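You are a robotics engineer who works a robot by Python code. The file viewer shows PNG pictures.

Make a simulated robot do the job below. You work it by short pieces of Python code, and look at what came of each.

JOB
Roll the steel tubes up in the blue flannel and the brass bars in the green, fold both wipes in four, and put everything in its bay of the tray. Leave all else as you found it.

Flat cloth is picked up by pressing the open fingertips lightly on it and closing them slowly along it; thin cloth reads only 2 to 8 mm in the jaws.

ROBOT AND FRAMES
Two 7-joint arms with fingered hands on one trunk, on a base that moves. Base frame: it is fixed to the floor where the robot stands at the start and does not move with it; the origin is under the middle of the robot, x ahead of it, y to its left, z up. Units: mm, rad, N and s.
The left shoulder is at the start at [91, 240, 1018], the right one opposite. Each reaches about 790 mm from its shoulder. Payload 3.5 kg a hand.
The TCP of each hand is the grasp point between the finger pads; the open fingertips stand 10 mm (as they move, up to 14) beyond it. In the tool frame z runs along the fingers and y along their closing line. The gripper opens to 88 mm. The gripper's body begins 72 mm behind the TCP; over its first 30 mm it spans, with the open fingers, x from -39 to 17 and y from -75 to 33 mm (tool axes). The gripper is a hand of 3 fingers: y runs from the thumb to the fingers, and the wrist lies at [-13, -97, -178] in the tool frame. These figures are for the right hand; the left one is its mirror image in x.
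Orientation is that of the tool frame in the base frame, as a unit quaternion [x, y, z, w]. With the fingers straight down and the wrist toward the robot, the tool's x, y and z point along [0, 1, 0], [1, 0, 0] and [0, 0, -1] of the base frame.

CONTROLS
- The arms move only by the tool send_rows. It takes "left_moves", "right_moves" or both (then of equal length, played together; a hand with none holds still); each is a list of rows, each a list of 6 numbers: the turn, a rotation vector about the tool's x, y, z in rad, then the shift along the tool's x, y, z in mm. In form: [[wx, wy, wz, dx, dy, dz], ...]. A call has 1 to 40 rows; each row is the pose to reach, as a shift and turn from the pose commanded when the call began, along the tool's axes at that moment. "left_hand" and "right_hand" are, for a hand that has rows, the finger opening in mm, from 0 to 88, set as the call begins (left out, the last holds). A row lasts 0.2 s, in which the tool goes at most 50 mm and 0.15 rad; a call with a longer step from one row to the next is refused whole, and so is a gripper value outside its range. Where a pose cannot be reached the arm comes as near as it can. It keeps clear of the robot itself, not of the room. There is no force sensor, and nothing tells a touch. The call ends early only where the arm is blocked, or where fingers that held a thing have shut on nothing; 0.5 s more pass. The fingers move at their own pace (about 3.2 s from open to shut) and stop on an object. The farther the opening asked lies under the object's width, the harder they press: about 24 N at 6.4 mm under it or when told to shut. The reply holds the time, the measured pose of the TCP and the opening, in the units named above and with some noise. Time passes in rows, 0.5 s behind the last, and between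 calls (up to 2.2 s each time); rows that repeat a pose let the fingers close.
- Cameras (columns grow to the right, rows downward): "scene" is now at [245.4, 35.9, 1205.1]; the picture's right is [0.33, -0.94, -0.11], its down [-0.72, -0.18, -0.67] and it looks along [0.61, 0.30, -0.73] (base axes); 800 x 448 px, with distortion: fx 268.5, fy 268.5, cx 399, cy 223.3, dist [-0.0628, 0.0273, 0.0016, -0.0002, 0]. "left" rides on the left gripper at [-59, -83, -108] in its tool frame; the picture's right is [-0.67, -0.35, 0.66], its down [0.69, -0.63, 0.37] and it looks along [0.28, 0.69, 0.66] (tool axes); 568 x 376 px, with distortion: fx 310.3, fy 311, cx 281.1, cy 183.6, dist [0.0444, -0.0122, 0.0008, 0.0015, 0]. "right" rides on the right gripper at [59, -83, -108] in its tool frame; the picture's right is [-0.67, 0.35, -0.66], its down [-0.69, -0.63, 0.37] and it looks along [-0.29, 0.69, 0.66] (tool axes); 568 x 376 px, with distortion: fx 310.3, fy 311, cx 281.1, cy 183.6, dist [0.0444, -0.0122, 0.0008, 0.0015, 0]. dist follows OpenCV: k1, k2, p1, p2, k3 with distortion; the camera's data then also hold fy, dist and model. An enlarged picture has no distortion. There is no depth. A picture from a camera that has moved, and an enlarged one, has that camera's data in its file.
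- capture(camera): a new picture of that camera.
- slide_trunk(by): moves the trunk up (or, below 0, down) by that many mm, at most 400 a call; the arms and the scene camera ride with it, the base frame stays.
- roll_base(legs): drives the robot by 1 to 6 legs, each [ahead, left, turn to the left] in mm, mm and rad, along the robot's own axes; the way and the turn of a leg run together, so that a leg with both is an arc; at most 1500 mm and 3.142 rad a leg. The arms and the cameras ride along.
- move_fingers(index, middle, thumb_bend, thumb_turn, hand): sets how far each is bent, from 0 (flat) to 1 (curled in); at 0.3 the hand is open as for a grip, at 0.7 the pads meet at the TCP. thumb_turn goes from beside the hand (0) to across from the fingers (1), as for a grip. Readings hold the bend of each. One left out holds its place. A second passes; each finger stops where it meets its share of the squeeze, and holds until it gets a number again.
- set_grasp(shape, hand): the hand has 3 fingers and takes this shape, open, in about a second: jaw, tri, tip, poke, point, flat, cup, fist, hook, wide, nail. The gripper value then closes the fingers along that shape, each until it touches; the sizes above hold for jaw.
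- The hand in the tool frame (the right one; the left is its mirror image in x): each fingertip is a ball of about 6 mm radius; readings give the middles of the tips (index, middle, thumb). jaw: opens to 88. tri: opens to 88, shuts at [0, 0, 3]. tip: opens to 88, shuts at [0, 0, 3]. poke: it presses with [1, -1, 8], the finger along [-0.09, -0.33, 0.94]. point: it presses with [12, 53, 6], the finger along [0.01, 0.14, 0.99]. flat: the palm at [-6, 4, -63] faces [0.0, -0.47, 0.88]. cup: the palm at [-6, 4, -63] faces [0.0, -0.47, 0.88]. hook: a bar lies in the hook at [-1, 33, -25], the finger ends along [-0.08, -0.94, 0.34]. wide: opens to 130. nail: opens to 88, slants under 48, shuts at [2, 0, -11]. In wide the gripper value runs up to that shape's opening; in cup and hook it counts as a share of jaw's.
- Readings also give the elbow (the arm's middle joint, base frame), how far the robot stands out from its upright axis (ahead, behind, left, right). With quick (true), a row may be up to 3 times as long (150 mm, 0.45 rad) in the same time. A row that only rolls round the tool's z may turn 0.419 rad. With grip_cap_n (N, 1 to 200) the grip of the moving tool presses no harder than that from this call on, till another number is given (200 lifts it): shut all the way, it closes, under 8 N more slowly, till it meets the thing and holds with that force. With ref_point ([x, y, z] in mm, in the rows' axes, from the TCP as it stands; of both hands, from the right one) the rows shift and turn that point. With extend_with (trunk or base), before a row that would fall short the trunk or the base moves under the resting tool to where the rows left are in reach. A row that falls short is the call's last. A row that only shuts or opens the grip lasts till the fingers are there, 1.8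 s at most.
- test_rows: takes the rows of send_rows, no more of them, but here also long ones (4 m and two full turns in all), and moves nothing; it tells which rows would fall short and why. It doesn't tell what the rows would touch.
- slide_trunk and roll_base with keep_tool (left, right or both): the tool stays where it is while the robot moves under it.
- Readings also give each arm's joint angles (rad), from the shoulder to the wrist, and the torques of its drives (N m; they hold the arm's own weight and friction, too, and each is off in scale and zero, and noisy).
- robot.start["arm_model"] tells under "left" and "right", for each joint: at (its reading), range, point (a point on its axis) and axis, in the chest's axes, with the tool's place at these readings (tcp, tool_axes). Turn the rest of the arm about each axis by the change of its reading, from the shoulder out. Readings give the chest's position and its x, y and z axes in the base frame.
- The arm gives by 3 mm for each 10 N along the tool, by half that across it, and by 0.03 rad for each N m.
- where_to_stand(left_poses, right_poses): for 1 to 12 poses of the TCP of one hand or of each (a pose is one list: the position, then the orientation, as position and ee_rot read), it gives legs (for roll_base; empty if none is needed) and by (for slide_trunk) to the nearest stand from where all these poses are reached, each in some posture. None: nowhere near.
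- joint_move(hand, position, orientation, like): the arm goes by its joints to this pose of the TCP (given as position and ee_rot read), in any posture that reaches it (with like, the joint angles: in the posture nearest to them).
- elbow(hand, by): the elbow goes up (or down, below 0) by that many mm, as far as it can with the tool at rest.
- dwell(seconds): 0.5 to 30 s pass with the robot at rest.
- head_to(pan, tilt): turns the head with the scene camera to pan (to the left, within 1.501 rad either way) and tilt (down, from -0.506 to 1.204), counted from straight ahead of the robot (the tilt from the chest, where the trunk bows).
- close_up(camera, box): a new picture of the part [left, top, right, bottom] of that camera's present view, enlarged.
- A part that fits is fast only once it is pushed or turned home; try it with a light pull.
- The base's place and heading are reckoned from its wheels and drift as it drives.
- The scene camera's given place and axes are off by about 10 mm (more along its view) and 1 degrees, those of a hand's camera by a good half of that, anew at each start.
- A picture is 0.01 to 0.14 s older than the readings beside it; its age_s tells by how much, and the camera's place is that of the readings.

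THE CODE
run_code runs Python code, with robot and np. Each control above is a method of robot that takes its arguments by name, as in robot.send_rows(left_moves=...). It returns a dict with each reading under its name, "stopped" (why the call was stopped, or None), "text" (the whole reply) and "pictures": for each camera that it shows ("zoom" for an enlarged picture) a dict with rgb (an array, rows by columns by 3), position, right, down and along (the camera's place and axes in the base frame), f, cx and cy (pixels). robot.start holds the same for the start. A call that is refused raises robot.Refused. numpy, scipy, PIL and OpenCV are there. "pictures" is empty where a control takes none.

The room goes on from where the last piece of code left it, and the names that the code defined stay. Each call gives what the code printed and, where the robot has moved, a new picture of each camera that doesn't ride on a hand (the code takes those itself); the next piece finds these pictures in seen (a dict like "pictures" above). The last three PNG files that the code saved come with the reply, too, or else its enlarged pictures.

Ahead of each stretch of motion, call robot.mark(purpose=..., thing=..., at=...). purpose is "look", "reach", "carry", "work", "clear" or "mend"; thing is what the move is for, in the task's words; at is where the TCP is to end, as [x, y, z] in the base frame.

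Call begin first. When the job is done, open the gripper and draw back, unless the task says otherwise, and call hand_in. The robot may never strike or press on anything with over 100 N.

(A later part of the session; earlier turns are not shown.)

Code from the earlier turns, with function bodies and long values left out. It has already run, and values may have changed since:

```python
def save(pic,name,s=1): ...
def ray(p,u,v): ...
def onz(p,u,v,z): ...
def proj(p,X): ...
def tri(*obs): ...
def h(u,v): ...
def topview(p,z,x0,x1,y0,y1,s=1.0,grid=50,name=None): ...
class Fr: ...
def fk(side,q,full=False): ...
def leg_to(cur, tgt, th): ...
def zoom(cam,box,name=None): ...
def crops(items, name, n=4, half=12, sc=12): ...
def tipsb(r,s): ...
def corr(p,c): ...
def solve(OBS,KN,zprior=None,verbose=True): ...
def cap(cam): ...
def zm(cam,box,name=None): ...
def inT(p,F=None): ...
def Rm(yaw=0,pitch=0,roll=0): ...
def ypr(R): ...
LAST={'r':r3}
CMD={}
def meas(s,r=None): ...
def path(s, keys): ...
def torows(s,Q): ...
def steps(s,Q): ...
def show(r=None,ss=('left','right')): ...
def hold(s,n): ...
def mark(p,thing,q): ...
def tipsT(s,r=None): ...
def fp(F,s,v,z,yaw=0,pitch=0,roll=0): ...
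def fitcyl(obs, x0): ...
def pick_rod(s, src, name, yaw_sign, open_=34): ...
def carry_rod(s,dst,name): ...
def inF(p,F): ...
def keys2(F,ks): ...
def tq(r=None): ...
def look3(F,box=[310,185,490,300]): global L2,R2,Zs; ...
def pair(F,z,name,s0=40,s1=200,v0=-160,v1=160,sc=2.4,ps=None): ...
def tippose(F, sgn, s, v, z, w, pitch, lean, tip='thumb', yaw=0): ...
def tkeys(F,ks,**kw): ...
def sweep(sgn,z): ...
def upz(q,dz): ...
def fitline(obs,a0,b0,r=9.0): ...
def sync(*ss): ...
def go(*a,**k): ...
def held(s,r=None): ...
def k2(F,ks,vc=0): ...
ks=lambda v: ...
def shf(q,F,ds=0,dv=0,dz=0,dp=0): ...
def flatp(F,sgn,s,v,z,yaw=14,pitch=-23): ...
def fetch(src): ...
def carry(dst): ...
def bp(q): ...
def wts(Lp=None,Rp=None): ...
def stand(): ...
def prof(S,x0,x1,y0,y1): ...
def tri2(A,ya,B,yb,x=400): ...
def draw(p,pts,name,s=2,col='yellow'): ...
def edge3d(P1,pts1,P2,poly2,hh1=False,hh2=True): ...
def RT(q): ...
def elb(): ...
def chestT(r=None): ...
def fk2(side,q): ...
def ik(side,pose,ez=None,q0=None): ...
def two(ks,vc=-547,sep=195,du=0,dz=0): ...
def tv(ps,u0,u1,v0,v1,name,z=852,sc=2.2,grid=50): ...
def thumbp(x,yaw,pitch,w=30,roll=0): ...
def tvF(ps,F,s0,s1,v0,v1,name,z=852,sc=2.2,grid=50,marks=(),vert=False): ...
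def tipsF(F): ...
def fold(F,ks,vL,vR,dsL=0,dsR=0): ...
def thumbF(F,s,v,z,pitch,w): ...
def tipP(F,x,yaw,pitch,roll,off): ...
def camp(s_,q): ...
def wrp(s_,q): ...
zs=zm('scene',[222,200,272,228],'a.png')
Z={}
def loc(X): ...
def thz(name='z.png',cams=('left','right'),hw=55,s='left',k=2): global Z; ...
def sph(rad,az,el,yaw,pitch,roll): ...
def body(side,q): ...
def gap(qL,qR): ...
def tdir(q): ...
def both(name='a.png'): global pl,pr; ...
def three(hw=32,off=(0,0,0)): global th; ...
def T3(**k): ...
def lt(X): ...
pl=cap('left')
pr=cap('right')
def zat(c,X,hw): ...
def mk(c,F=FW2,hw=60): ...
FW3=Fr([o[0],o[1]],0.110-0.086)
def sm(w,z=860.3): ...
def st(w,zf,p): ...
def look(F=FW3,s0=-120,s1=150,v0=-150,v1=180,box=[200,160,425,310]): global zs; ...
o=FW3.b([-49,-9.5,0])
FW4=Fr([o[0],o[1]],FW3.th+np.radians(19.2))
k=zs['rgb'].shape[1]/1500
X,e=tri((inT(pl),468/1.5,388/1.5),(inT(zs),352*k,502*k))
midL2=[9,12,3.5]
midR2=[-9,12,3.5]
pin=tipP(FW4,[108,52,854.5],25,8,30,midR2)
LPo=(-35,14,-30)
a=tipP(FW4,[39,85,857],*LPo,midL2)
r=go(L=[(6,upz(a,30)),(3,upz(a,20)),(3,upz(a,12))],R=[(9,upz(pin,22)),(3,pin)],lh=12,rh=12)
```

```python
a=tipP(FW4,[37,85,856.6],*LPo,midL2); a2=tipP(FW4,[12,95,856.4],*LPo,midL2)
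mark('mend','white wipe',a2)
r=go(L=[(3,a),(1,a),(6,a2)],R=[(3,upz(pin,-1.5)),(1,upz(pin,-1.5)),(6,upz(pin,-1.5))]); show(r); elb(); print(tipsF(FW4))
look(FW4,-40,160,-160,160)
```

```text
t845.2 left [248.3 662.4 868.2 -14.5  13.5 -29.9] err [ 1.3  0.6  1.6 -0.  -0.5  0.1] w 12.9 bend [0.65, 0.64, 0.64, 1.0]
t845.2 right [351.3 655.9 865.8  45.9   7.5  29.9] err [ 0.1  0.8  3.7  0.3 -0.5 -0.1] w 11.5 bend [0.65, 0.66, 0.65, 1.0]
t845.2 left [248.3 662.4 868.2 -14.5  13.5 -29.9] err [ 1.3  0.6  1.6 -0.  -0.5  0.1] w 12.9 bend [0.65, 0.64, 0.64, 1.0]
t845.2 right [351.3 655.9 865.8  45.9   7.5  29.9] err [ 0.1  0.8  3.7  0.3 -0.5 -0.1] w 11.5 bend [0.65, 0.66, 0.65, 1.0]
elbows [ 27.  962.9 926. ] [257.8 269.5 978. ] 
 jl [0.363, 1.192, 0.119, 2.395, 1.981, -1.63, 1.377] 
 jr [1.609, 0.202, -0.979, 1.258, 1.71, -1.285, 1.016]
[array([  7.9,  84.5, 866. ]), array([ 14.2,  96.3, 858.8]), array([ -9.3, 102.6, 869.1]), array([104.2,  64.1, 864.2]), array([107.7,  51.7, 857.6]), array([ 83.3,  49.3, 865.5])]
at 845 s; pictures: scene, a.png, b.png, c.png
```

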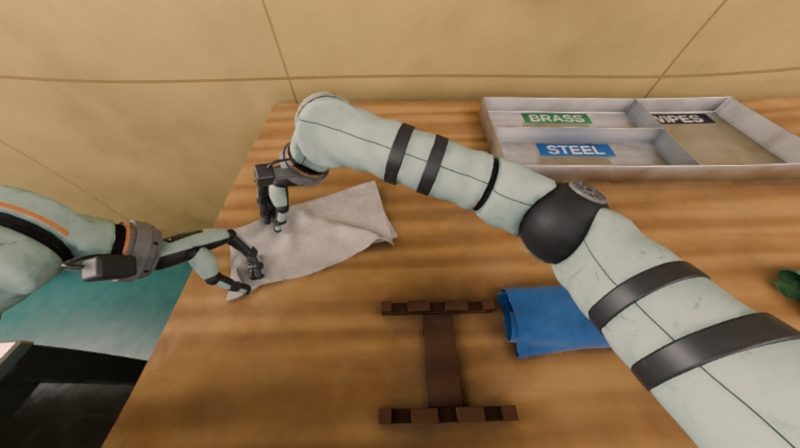

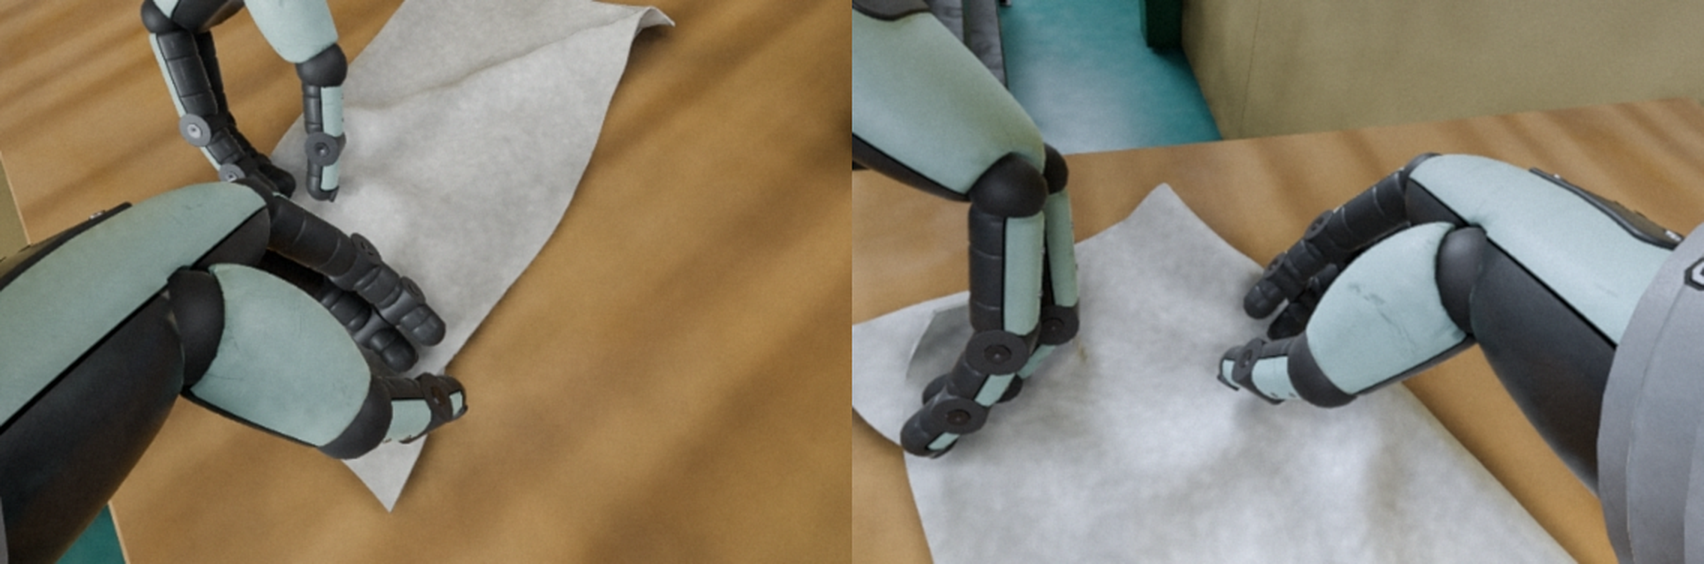

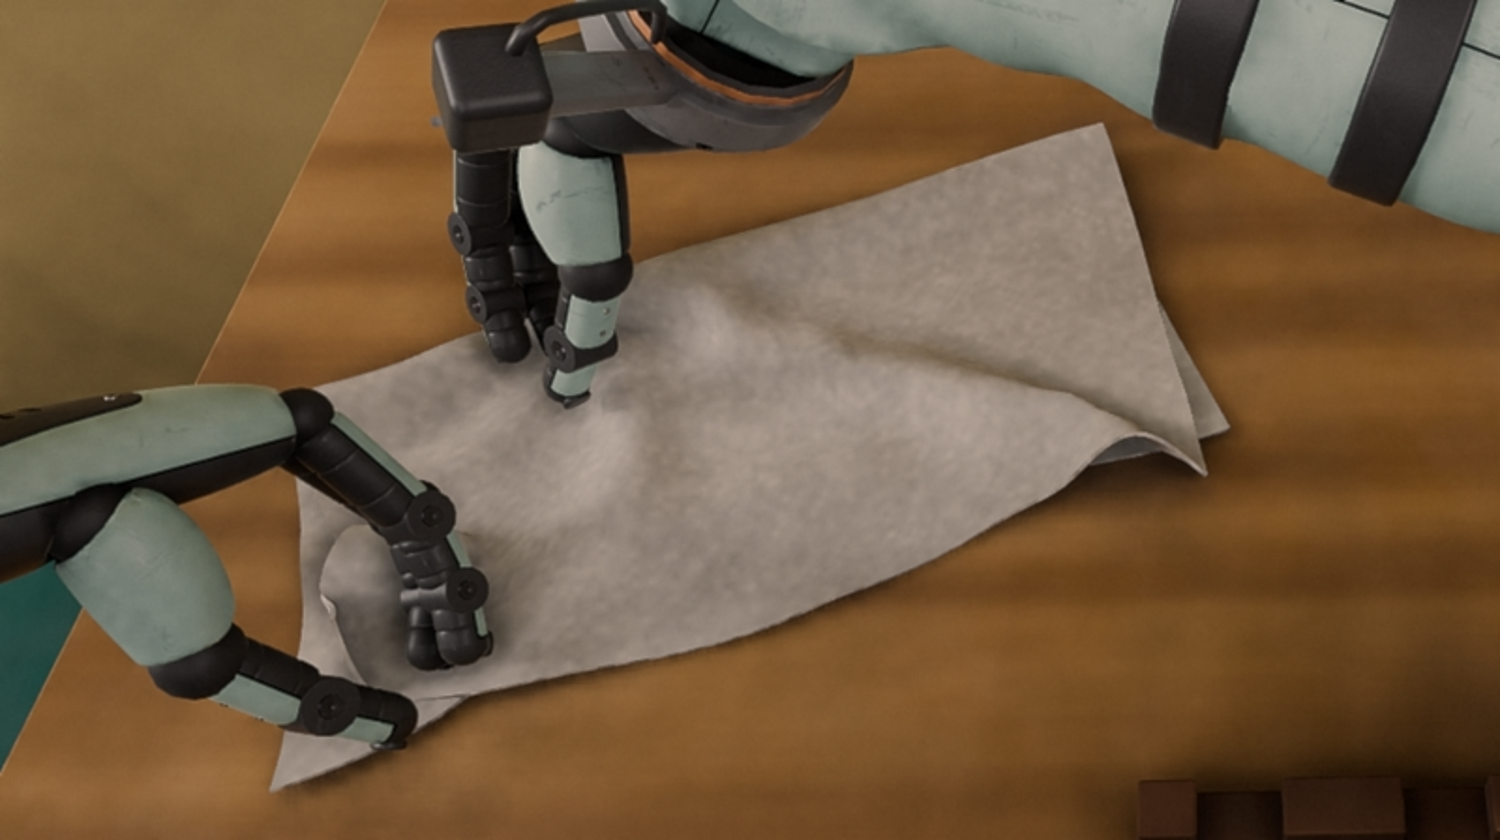

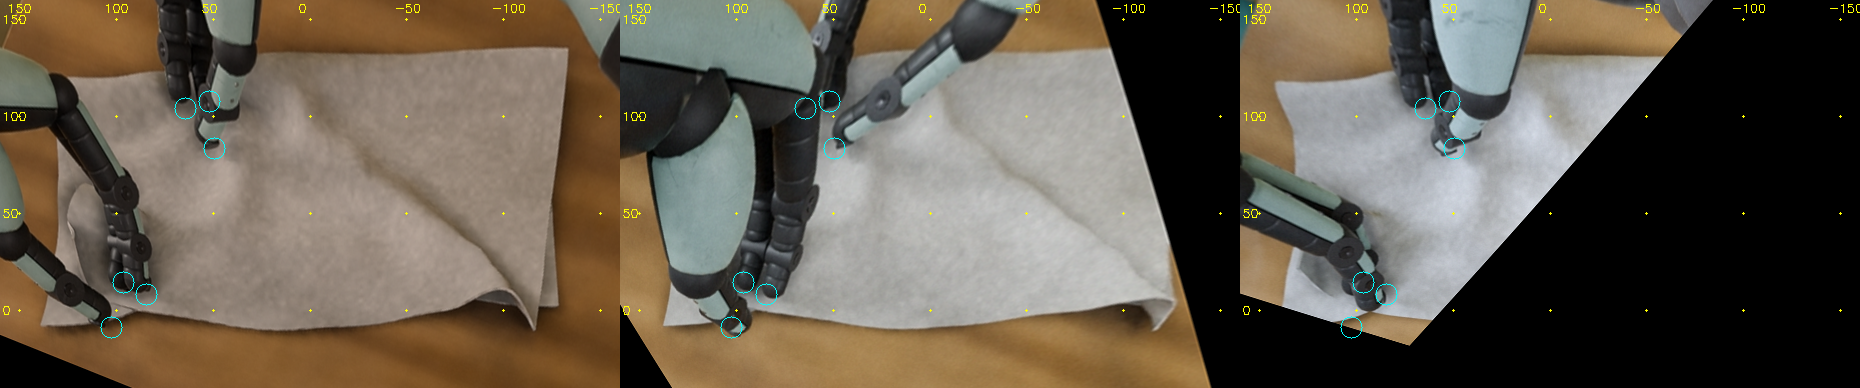

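```python
a3=tipP(FW4,[3,102,856.6],*LPo,midL2); a4=tipP(FW4,[4,105,862.5],*LPo,midL2); a5=tipP(FW4,[4,130,862.5],*LPo,midL2); a6=tipP(FW4,[10,140,895],*LPo,midL2)
print(ik('left',a3,930)[0],ik('left',a5,930)[0])
mark('mend','white wipe',a6)
r=go(L=[(3,a3),(2,a4),(4,a5),(3,a6)]); show(r); elb(); print(tipsF(FW4))
look(FW4,-40,160,-160,160)
```

```text
[ 0.3  1.2  0.1  2.4  2.  -1.6  1.4] [ 0.2  1.2  0.3  2.4  2.1 -1.6  1.3]
t848.8 left [229.6 703.7 904.5 -14.5  13.8 -30.1] err [ 0.2  0.5 -0.7 -0.1 -0.2 -0.1] w 13.3 bend [0.65, 0.65, 0.64, 1.0]
t848.8 left [229.6 703.7 904.5 -14.5  13.8 -30.1] err [ 0.2  0.5 -0.7 -0.1 -0.2 -0.1] w 13.3 bend [0.65, 0.65, 0.64, 1.0]
t848.8 right [351.  655.5 866.5  45.9   7.6  29.9] err [-0.1  0.3  4.4  0.3 -0.4 -0.1] w 11.5 bend [0.65, 0.64, 0.65, 1.0]
elbows [ -7.2 977.3 950. ] [257.5 268.5 979. ] 
 jl [0.188, 1.264, 0.419, 2.374, 2.213, -1.693, 1.302] 
 jr [1.609, 0.204, -0.979, 1.26, 1.712, -1.286, 1.018]
[array([  4.9, 129.8, 902.3]), array([ 11.8, 141.2, 894.8]), array([-12.3, 147.9, 905.5]), array([103.8,  63.8, 864.9]), array([108. ,  52. , 857.8]), array([ 83. ,  49. , 866.3])]
at 849 s; pictures: scene, a.png, b.png, c.png
```

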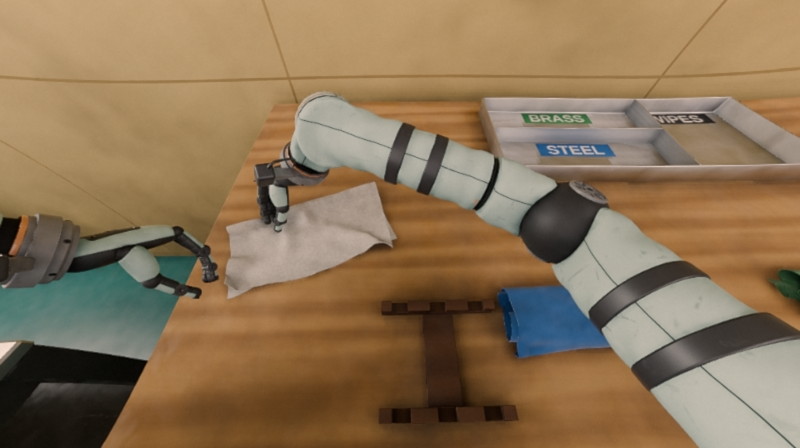

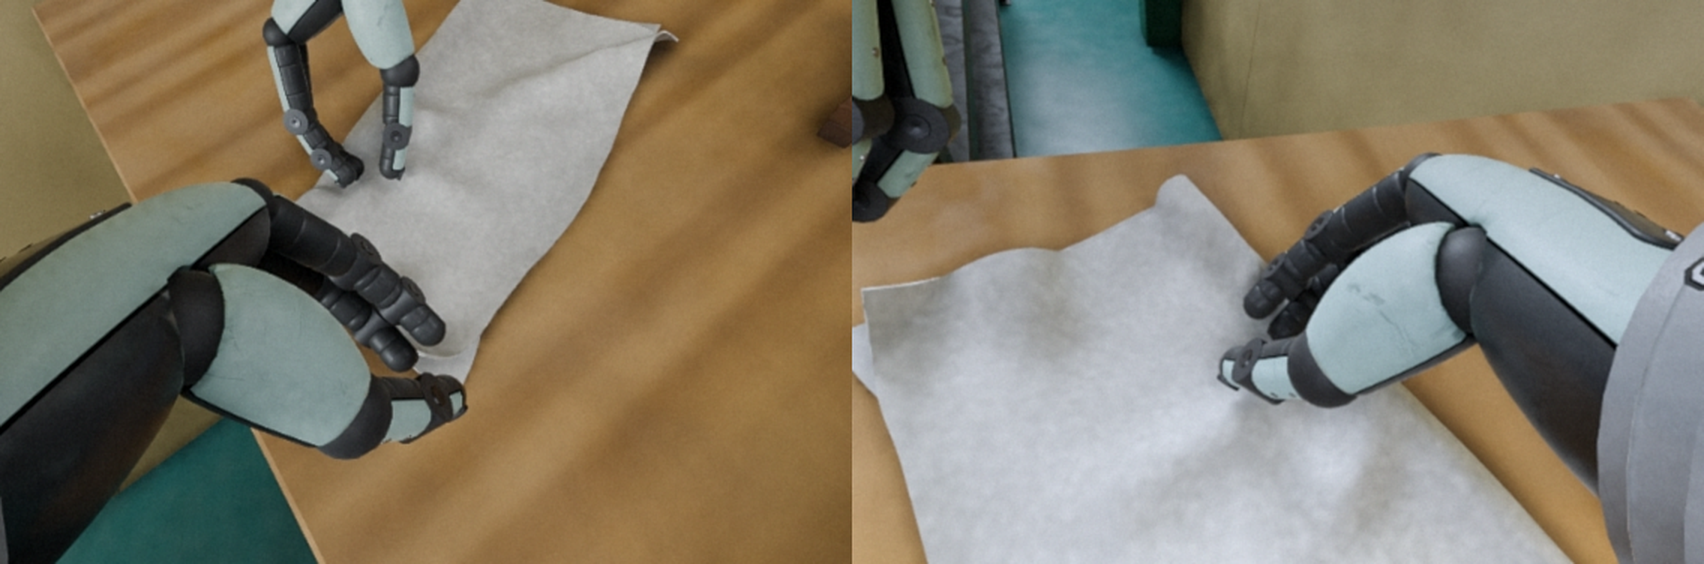

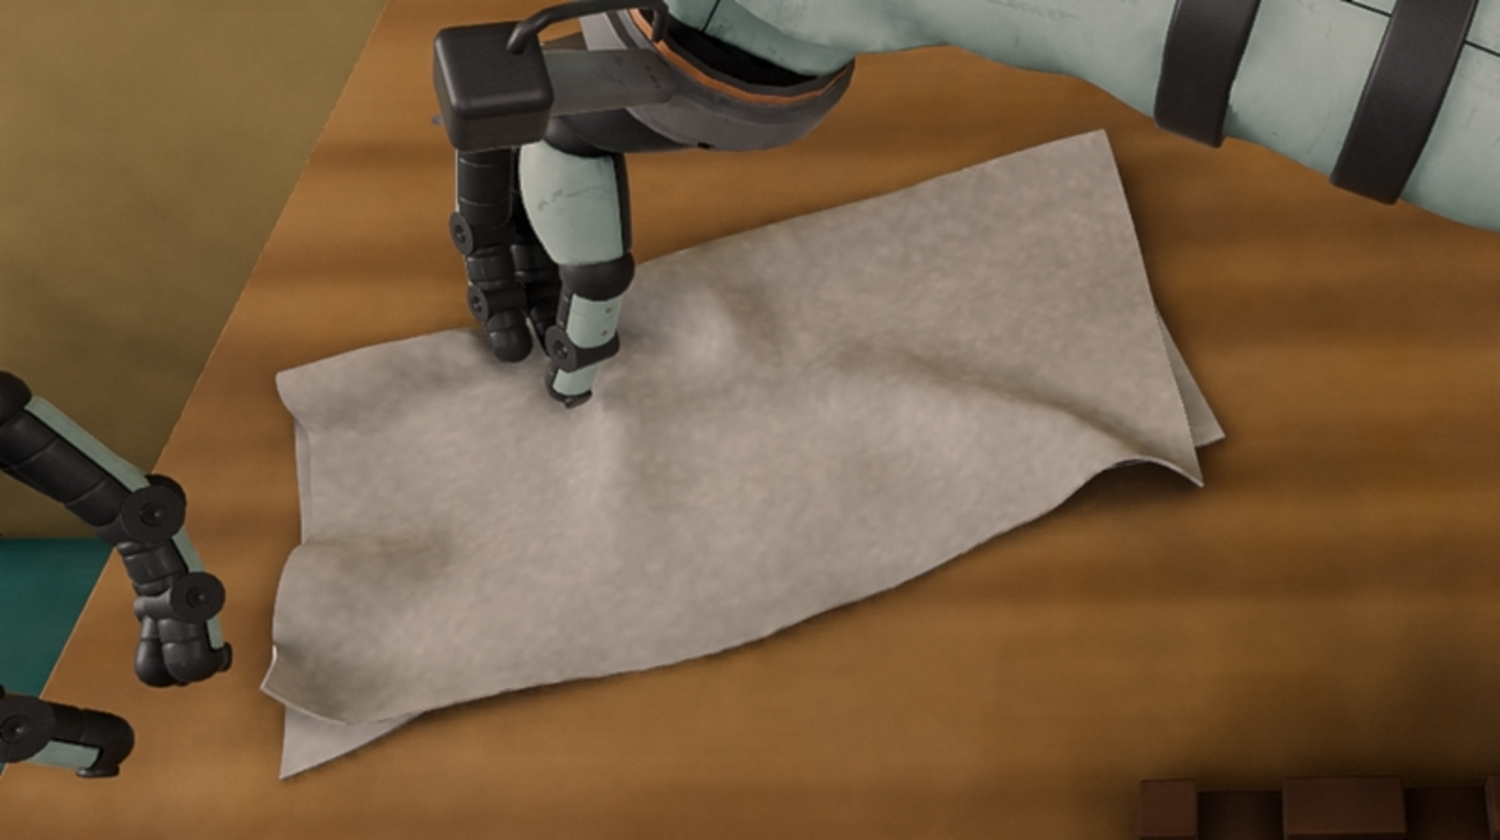

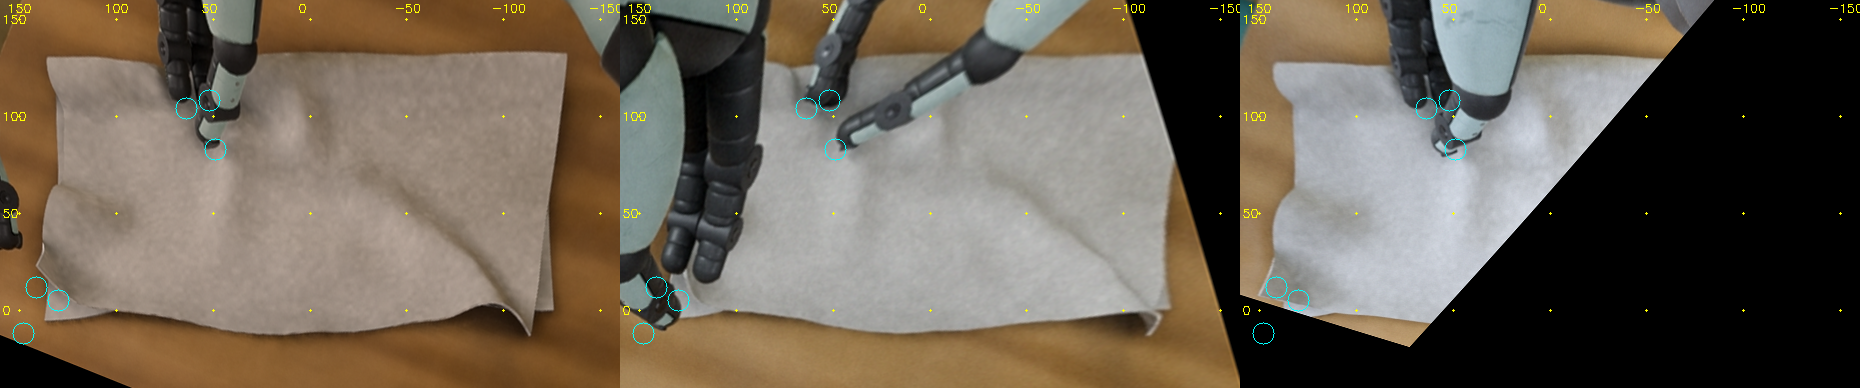

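```python
o=FW4.b([63,131,0]); FW5=Fr([o[0],o[1]],FW4.th-np.pi/2)
pk=fp(FW5,246,0,859,0,3,0); print(pk,ik('left',pk,1040)[:2])
Lp=[(6,fp(FW5,20,-20,945,20,8,-12)),(5,fp(FW5,130,-5,945,5,4,0)),(5,upz(pk,28))]
Rp=[(3,upz(CMD['right'],40)),(6,np.array([350,480,960,25,4,14.])),(7,np.array([320,250,975,5,0,5.]))]
print([gap(l[1],r_[1]) for l,r_ in zip(Lp,Rp)], gap(Lp[0][1],Rp[0][1]))
mark('reach','white wipe',pk)
r=robot.elbow(hand='left',by=90); LAST['r']=r; elb()
r=go(L=Lp,R=Rp,lh=28,rh=28); show(r); elb()
look(FW5,-20,290,-110,110,box=[200,150,450,310]); mk('left')
```

```text
[379.6 486.5 859.  -69.4   3.    0. ] (array([ 1.6,  1. , -1.2,  1.8,  1.9, -1.2,  0.3]), array([ 237.8,  832.5, 1040. ]))
[(np.float64(30.8), np.int64(1), np.int64(4)), (np.float64(45.1), np.int64(1), np.int64(0)), (np.float64(180.4), np.int64(1), np.int64(0))] (np.float64(30.8), np.int64(1), np.int64(4))
elbows [ -27.9  991.3 1034. ] [257.5 268.5 979. ] 
 jl [-0.077, 1.539, 0.506, 2.356, 2.183, -1.293, 1.084] 
 jr [1.609, 0.204, -0.979, 1.258, 1.712, -1.286, 1.016]
Traceback (most recent call last):
  File "code313", line 9, in <module>
    r=go(L=Lp,R=Rp,lh=28,rh=28); show(r); elb()
  File "code53", line 7, in go
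    r=_go(*a,**k)
  File "code13", line 36, in go
    r=robot.send_rows(**a,**kw);LAST['r']=r
Refused: row 3 steps farther than a row can; nothing moved
at 850 s; pictures: scene
```

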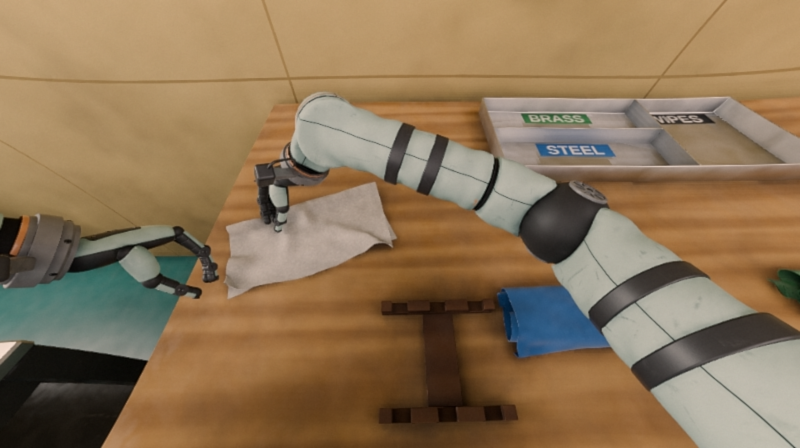

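```python
Lp=[(9,fp(FW5,20,-25,945,22,8,-12)),(6,fp(FW5,130,-5,945,5,4,0)),(6,upz(pk,28))]
Rp=[(3,upz(CMD['right'],40)),(7,np.array([350,480,960,25,4,14.])),(8,np.array([320,250,975,5,0,5.])),(3,np.array([320,245,975,5,0,5.]))]
r=go(L=Lp,R=Rp,lh=28,rh=28); show(r); elb()
look(FW5,-20,290,-110,110,box=[200,150,450,310]); mk('left')
```

```text
t855.1 left [380.4 487.5 887.  -69.2   3.   -0. ] err [ 0.8  1.  -0.   0.2  0.  -0. ] w 28.1 bend [0.58, 0.57, 0.57, 1.0]
t855.1 right [321.  245.1 975.2   5.2  -0.3   5. ] err [ 1.   0.1  0.2  0.2 -0.3 -0. ] w 28.1 bend [0.58, 0.57, 0.58, 1.0]
t855.1 left [380.4 487.5 887.  -69.2   3.   -0. ] err [ 0.8  1.  -0.   0.2  0.  -0. ] w 28.1 bend [0.58, 0.57, 0.57, 1.0]
t855.1 right [321.  245.1 975.2   5.2  -0.3   5. ] err [ 1.   0.1  0.2  0.2 -0.3 -0. ] w 28.1 bend [0.58, 0.57, 0.58, 1.0]
elbows [236.2 813.9 970. ] [ 100.4  -49.5 1118. ] 
 jl [1.342, 0.796, -0.721, 1.848, 1.854, -1.628, 0.489] 
 jr [1.593, 1.564, -0.894, 2.375, 1.847, -1.573, 1.679]
at 855 s; pictures: scene, b.png, c.png, z_left.png
```

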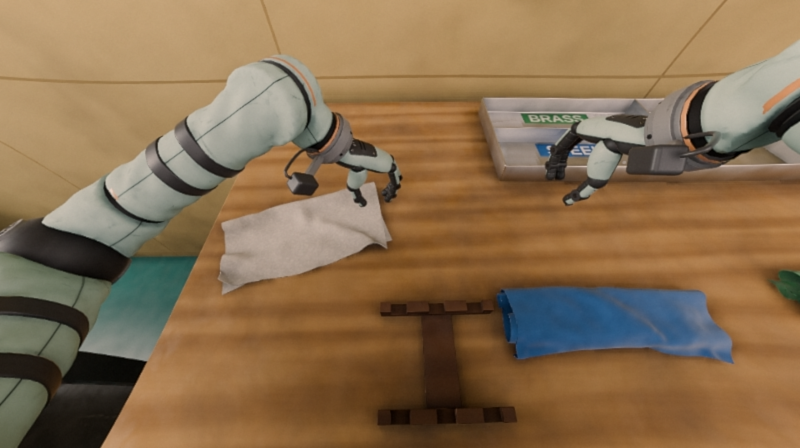

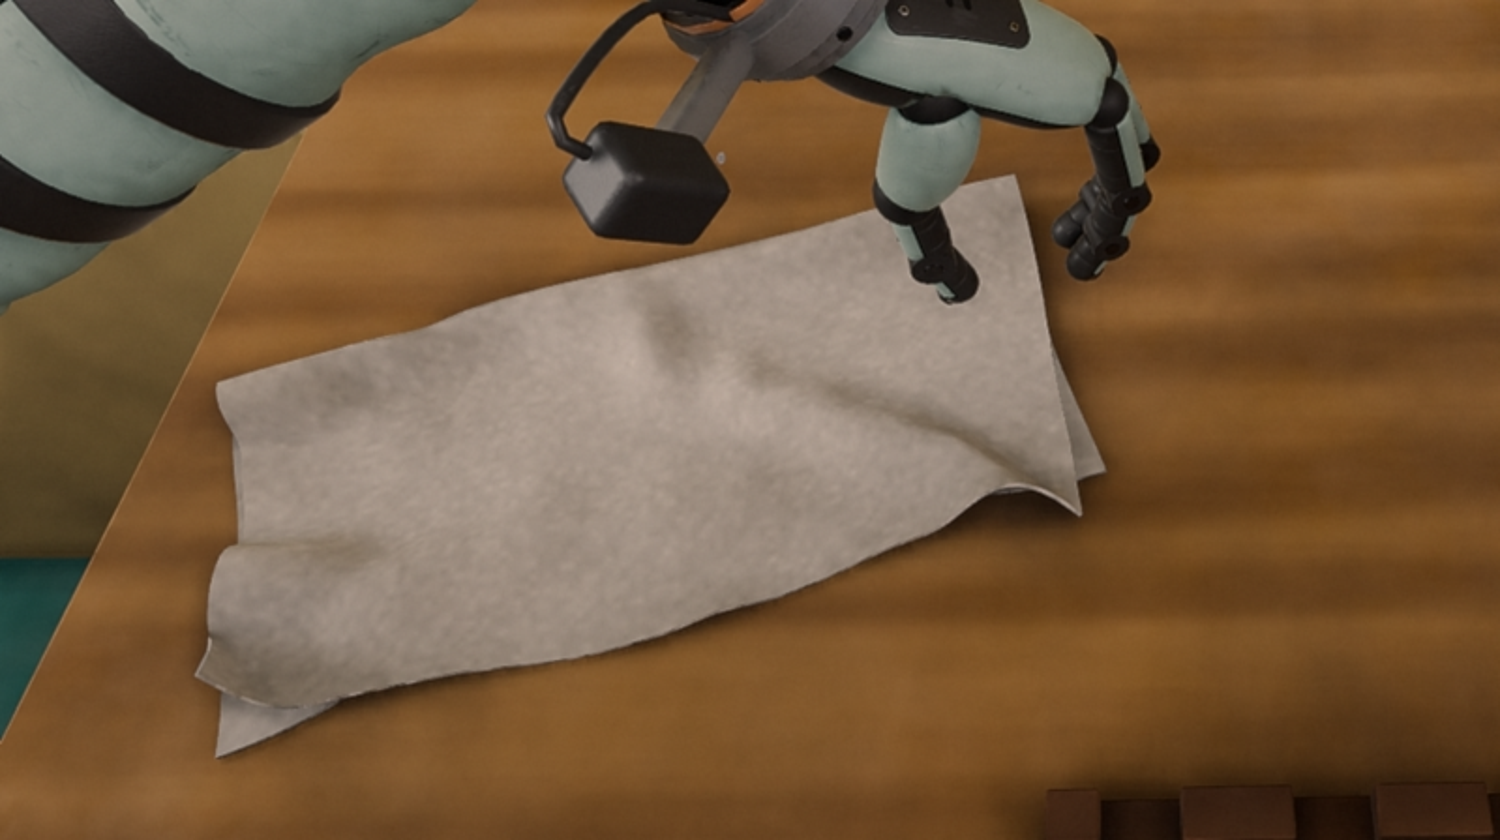

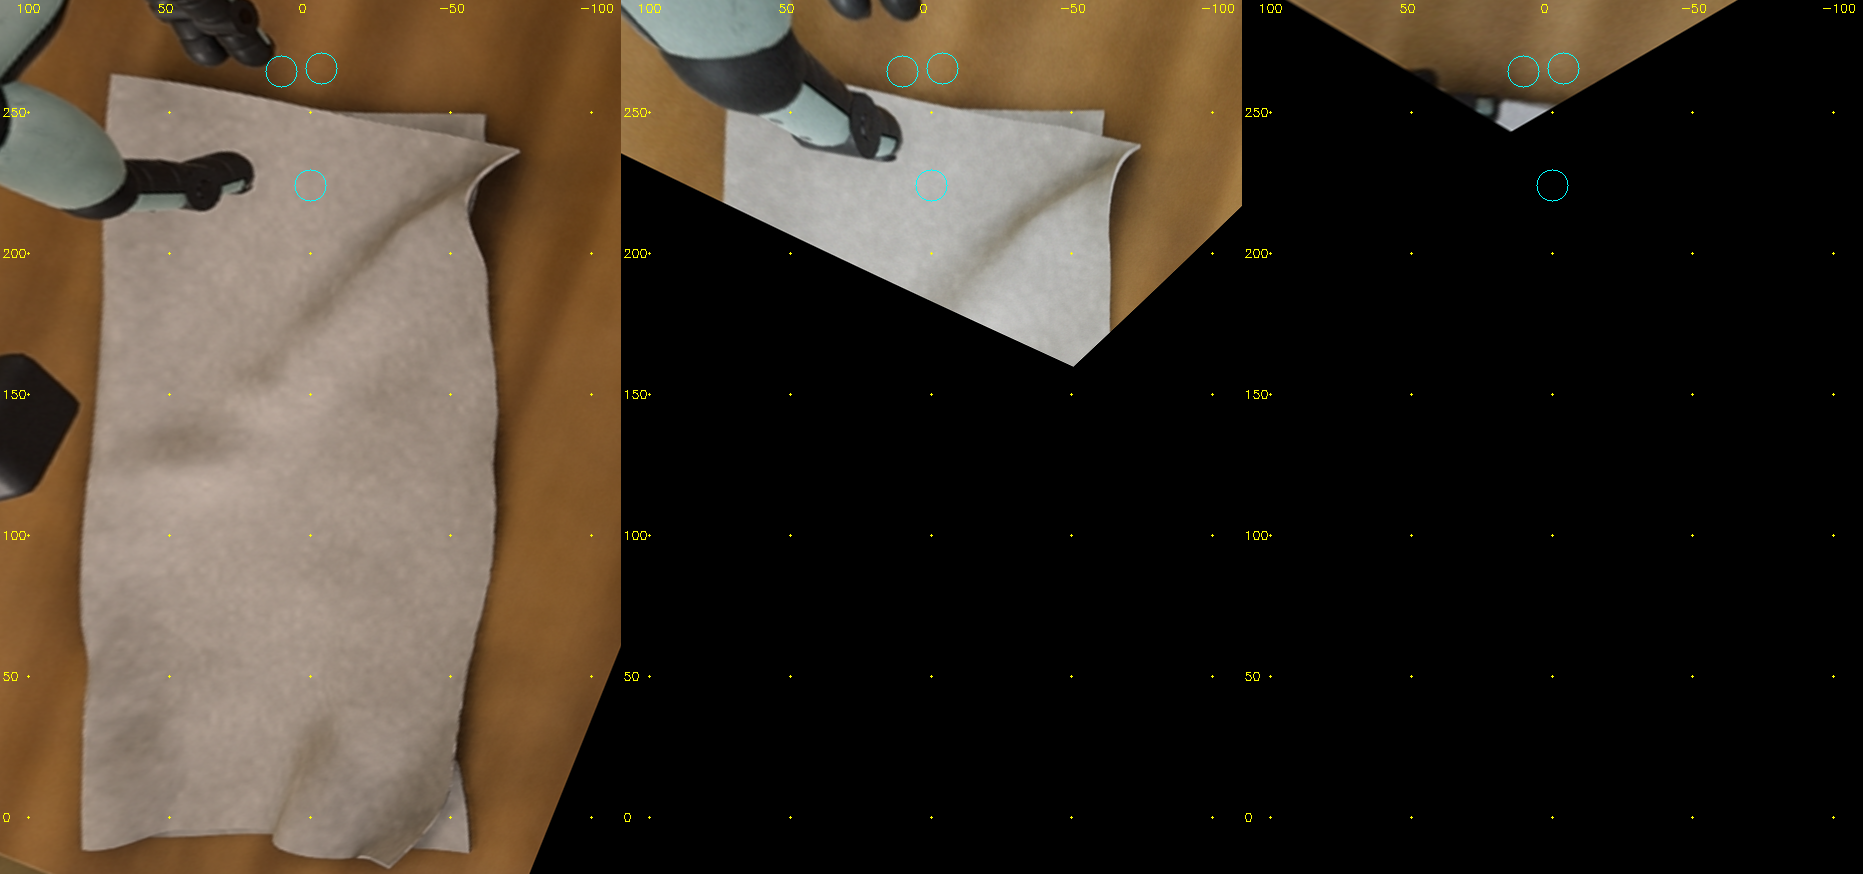

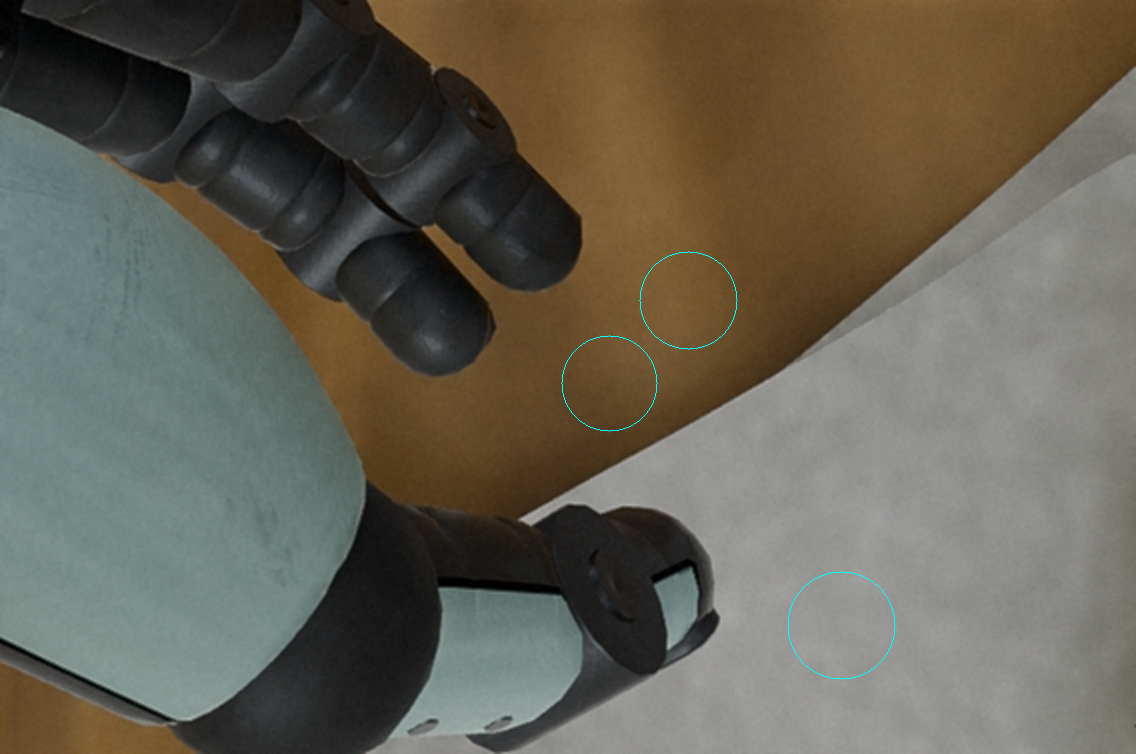

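```python
pk=fp(FW5,244,3,859,-5,3,0); pk2=shf(pk,FW5,-8.5,0.7,0,0)
mark('reach','white wipe',pk)
go(L=[(4,pk)]); show(ss=('left',)); elb()
r=go(L=[(5,pk2),(2,pk2)],lh=0,grip_cap_n=12); show(r,ss=('left',)); print(held('left'),r['left_fingertips'])
zat('left',np.mean(tipsT('left'),0),70); zat('scene',FW5.b([200,0,860]),130)
```

```text
t856.3 left [382.3 489.5 860.8 -74.3   2.9   0.2] err [ 0.6  0.1  1.8  0.1 -0.1  0.2] w 28.5 bend [0.58, 0.57, 0.57, 1.0]
t856.3 left [382.3 489.5 860.8 -74.3   2.9   0.2] err [ 0.6  0.1  1.8  0.1 -0.1  0.2] w 28.5 bend [0.58, 0.57, 0.57, 1.0]
elbows [230.5 812.6 952. ] [ 100.4  -49.5 1118. ] 
 jl [1.283, 0.77, -0.716, 1.81, 1.848, -1.606, 0.332] 
 jr [1.592, 1.564, -0.894, 2.375, 1.845, -1.571, 1.679]
t859.6 left [380.5 497.5 861.  -74.3   3.1   0.2] err [ 1.1 -0.1  2.   0.1  0.1  0.2] w 0.0 bend [0.71, 0.73, 0.71, 1.0]
t859.6 left [380.5 497.5 861.  -74.3   3.1   0.2] err [ 1.1 -0.1  2.   0.1  0.1  0.2] w 0.0 bend [0.71, 0.73, 0.71, 1.0]
1.8 [[-5.2, 0.5, 2.6], [8.2, -2.7, 2.0], [-0.1, -2.9, 1.0]]
at 860 s; pictures: scene, z_left.png, z_scene.png
```

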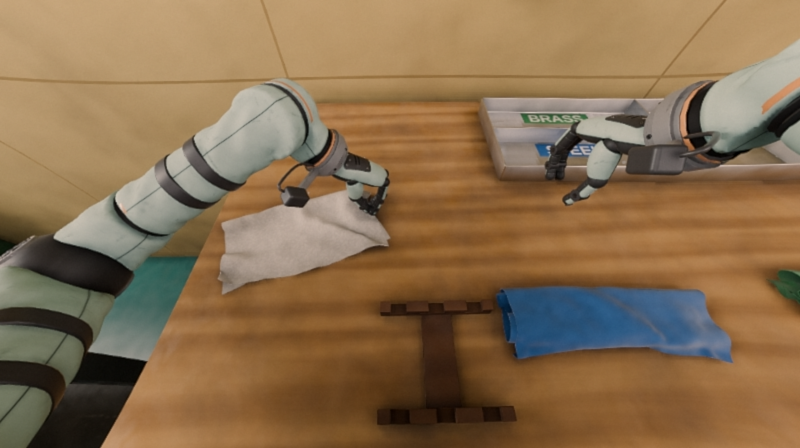

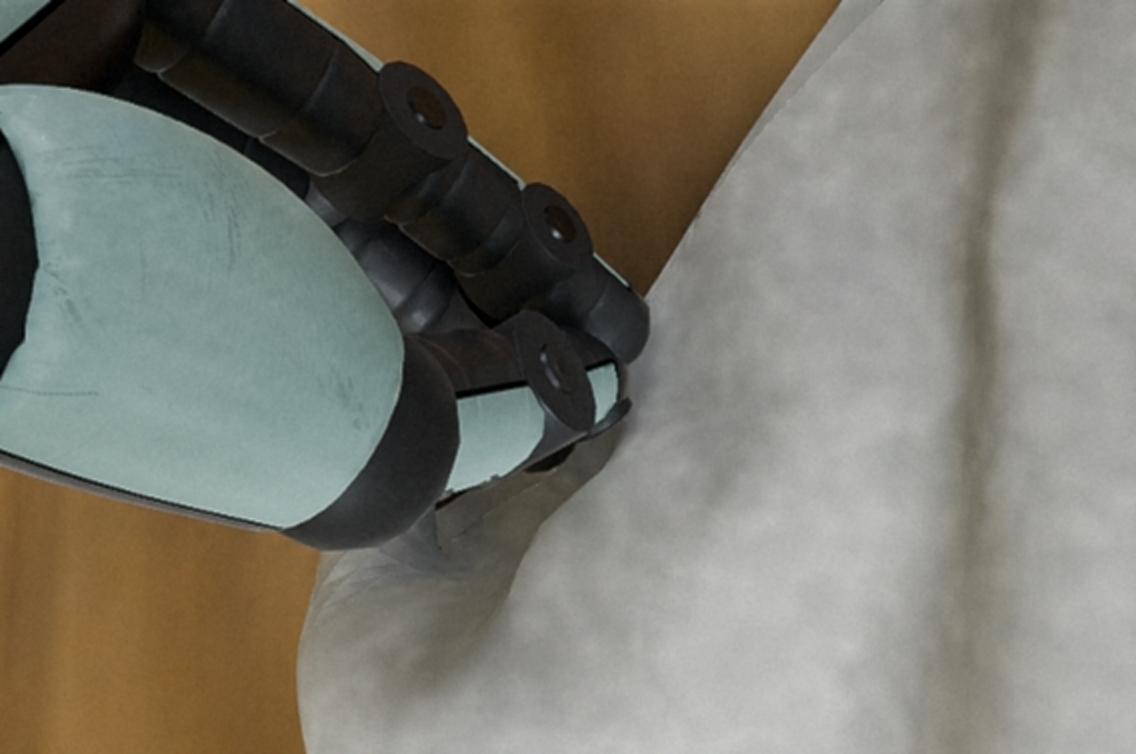

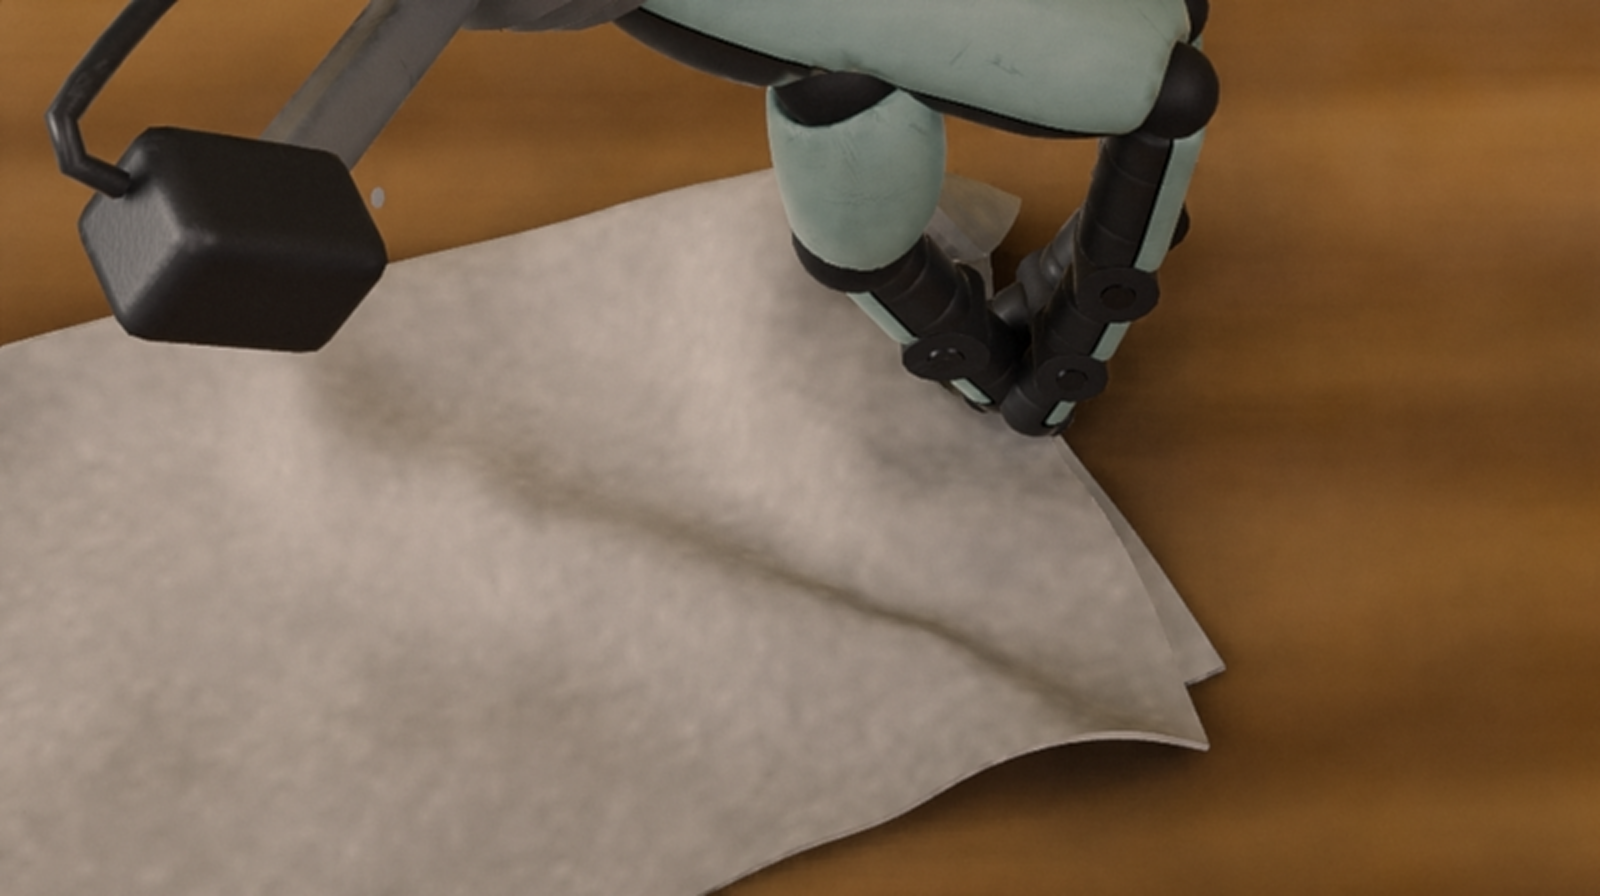

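```python
mark('mend','white wipe',upz(pk,20))
r=go(L=[(2,upz(pk2,4)),(4,shf(pk,FW5,-2,0,5,0))],lh=28); show(r,ss=('left',))
zat('left',np.mean(tipsT('left'),0),70); zat('scene',FW5.b([200,0,860]),130)
```

```text
t861.1 left [381.6 491.9 863.7 -74.3   3.1   0.2] err [ 0.6  0.6 -0.3  0.1  0.1  0.2] w 27.4 bend [0.57, 0.58, 0.57, 1.0]
t861.1 left [381.6 491.9 863.7 -74.3   3.1   0.2] err [ 0.6  0.6 -0.3  0.1  0.1  0.2] w 27.4 bend [0.57, 0.58, 0.57, 1.0]
at 861 s; pictures: scene, z_left.png, z_scene.png
```

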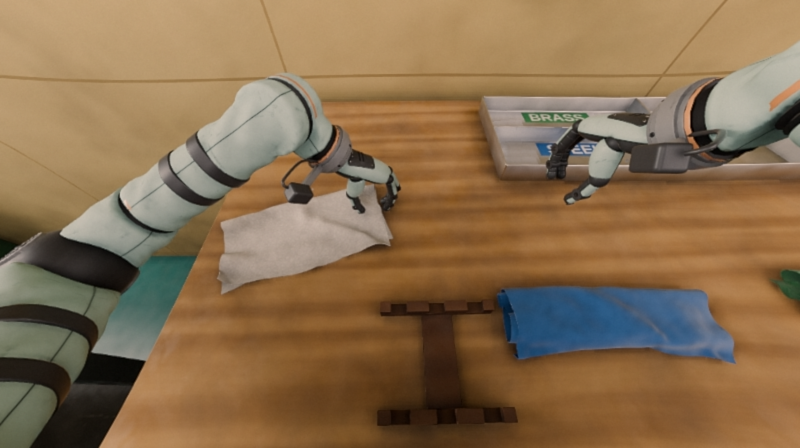

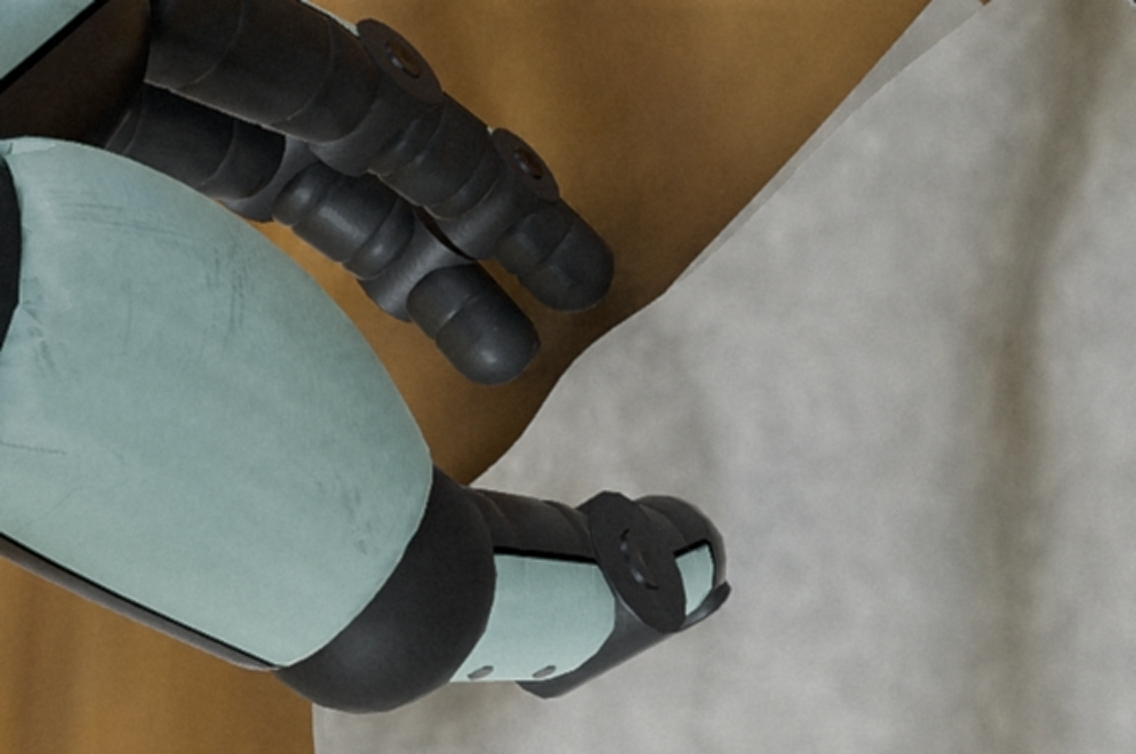

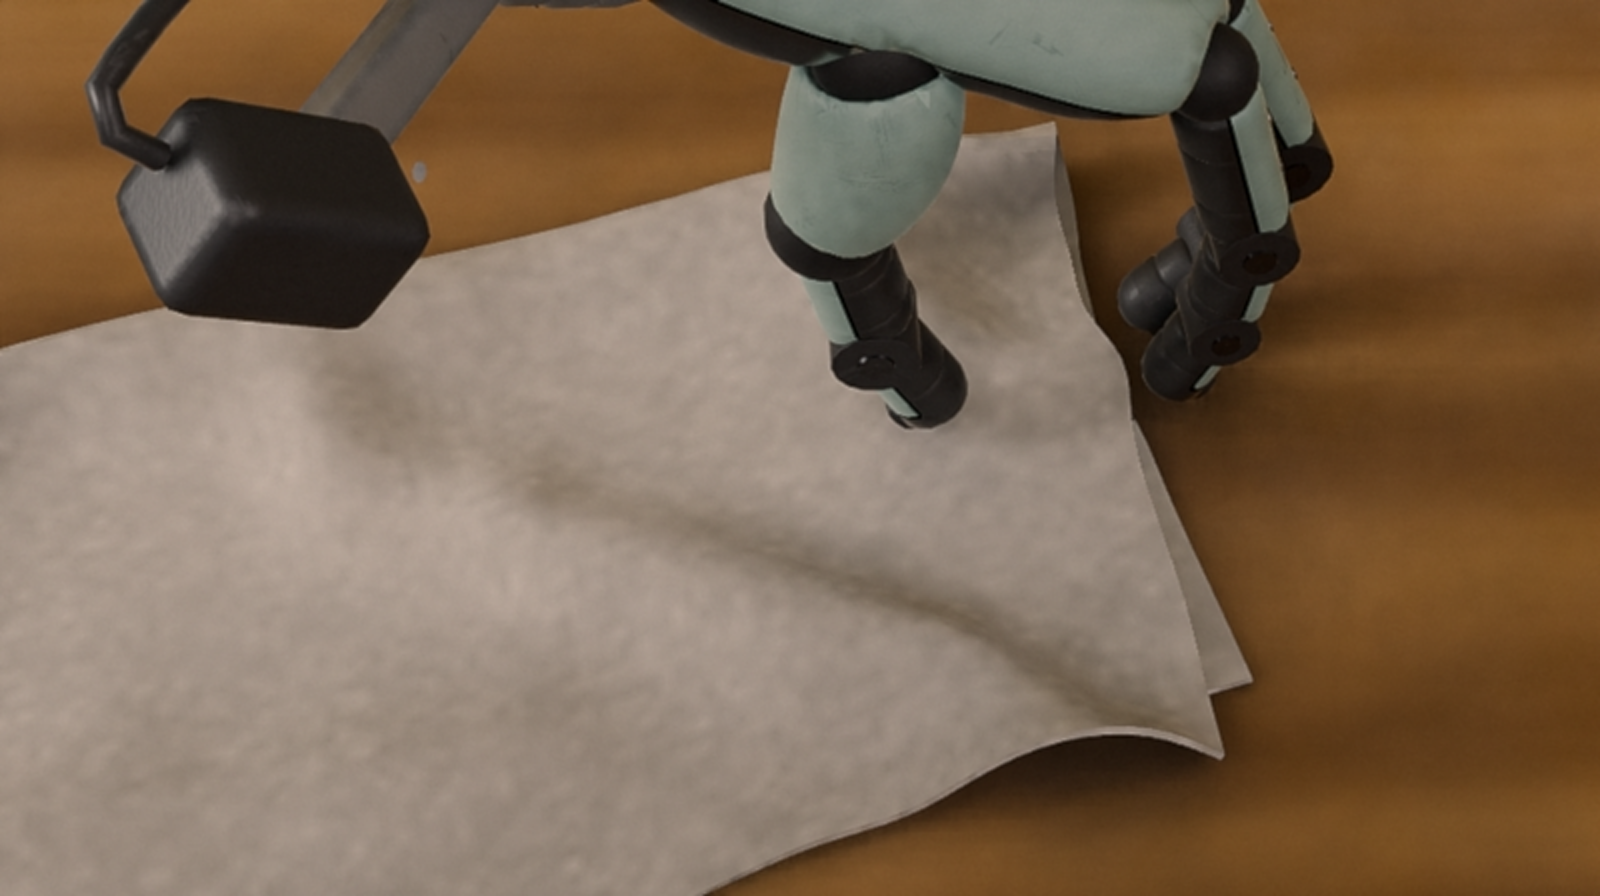

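```python
tvF([Z['left'],Z['scene']],FW5,190,290,-70,70,'c.png',sc=5,grid=10,marks=tipsF(FW5))
pk=fp(FW5,244,0,858.3,-3,0,0)
mark('mend','white wipe',pk)
go(L=[(3,pk)]); show(ss=('left',)); print(tipsF(FW5)[:3])
zat('left',np.mean(tipsT('left'),0),60); zat('scene',FW5.b([235,0,860]),80)
```

```text
t861.9 left [379.8 490.  860.8 -72.4   0.3   0.1] err [0.9 1.7 2.5 0.  0.3 0.1] w 27.8 bend [0.57, 0.58, 0.57, 1.0]
t861.9 left [379.8 490.  860.8 -72.4   0.3   0.1] err [0.9 1.7 2.5 0.  0.3 0.1] w 27.8 bend [0.57, 0.58, 0.57, 1.0]
[array([262.7,  -4.4, 857.1]), array([262.6,   9. , 858.2]), array([221.7,   4.4, 859.1])]
at 862 s; pictures: scene, c.png, z_left.png, z_scene.png
```

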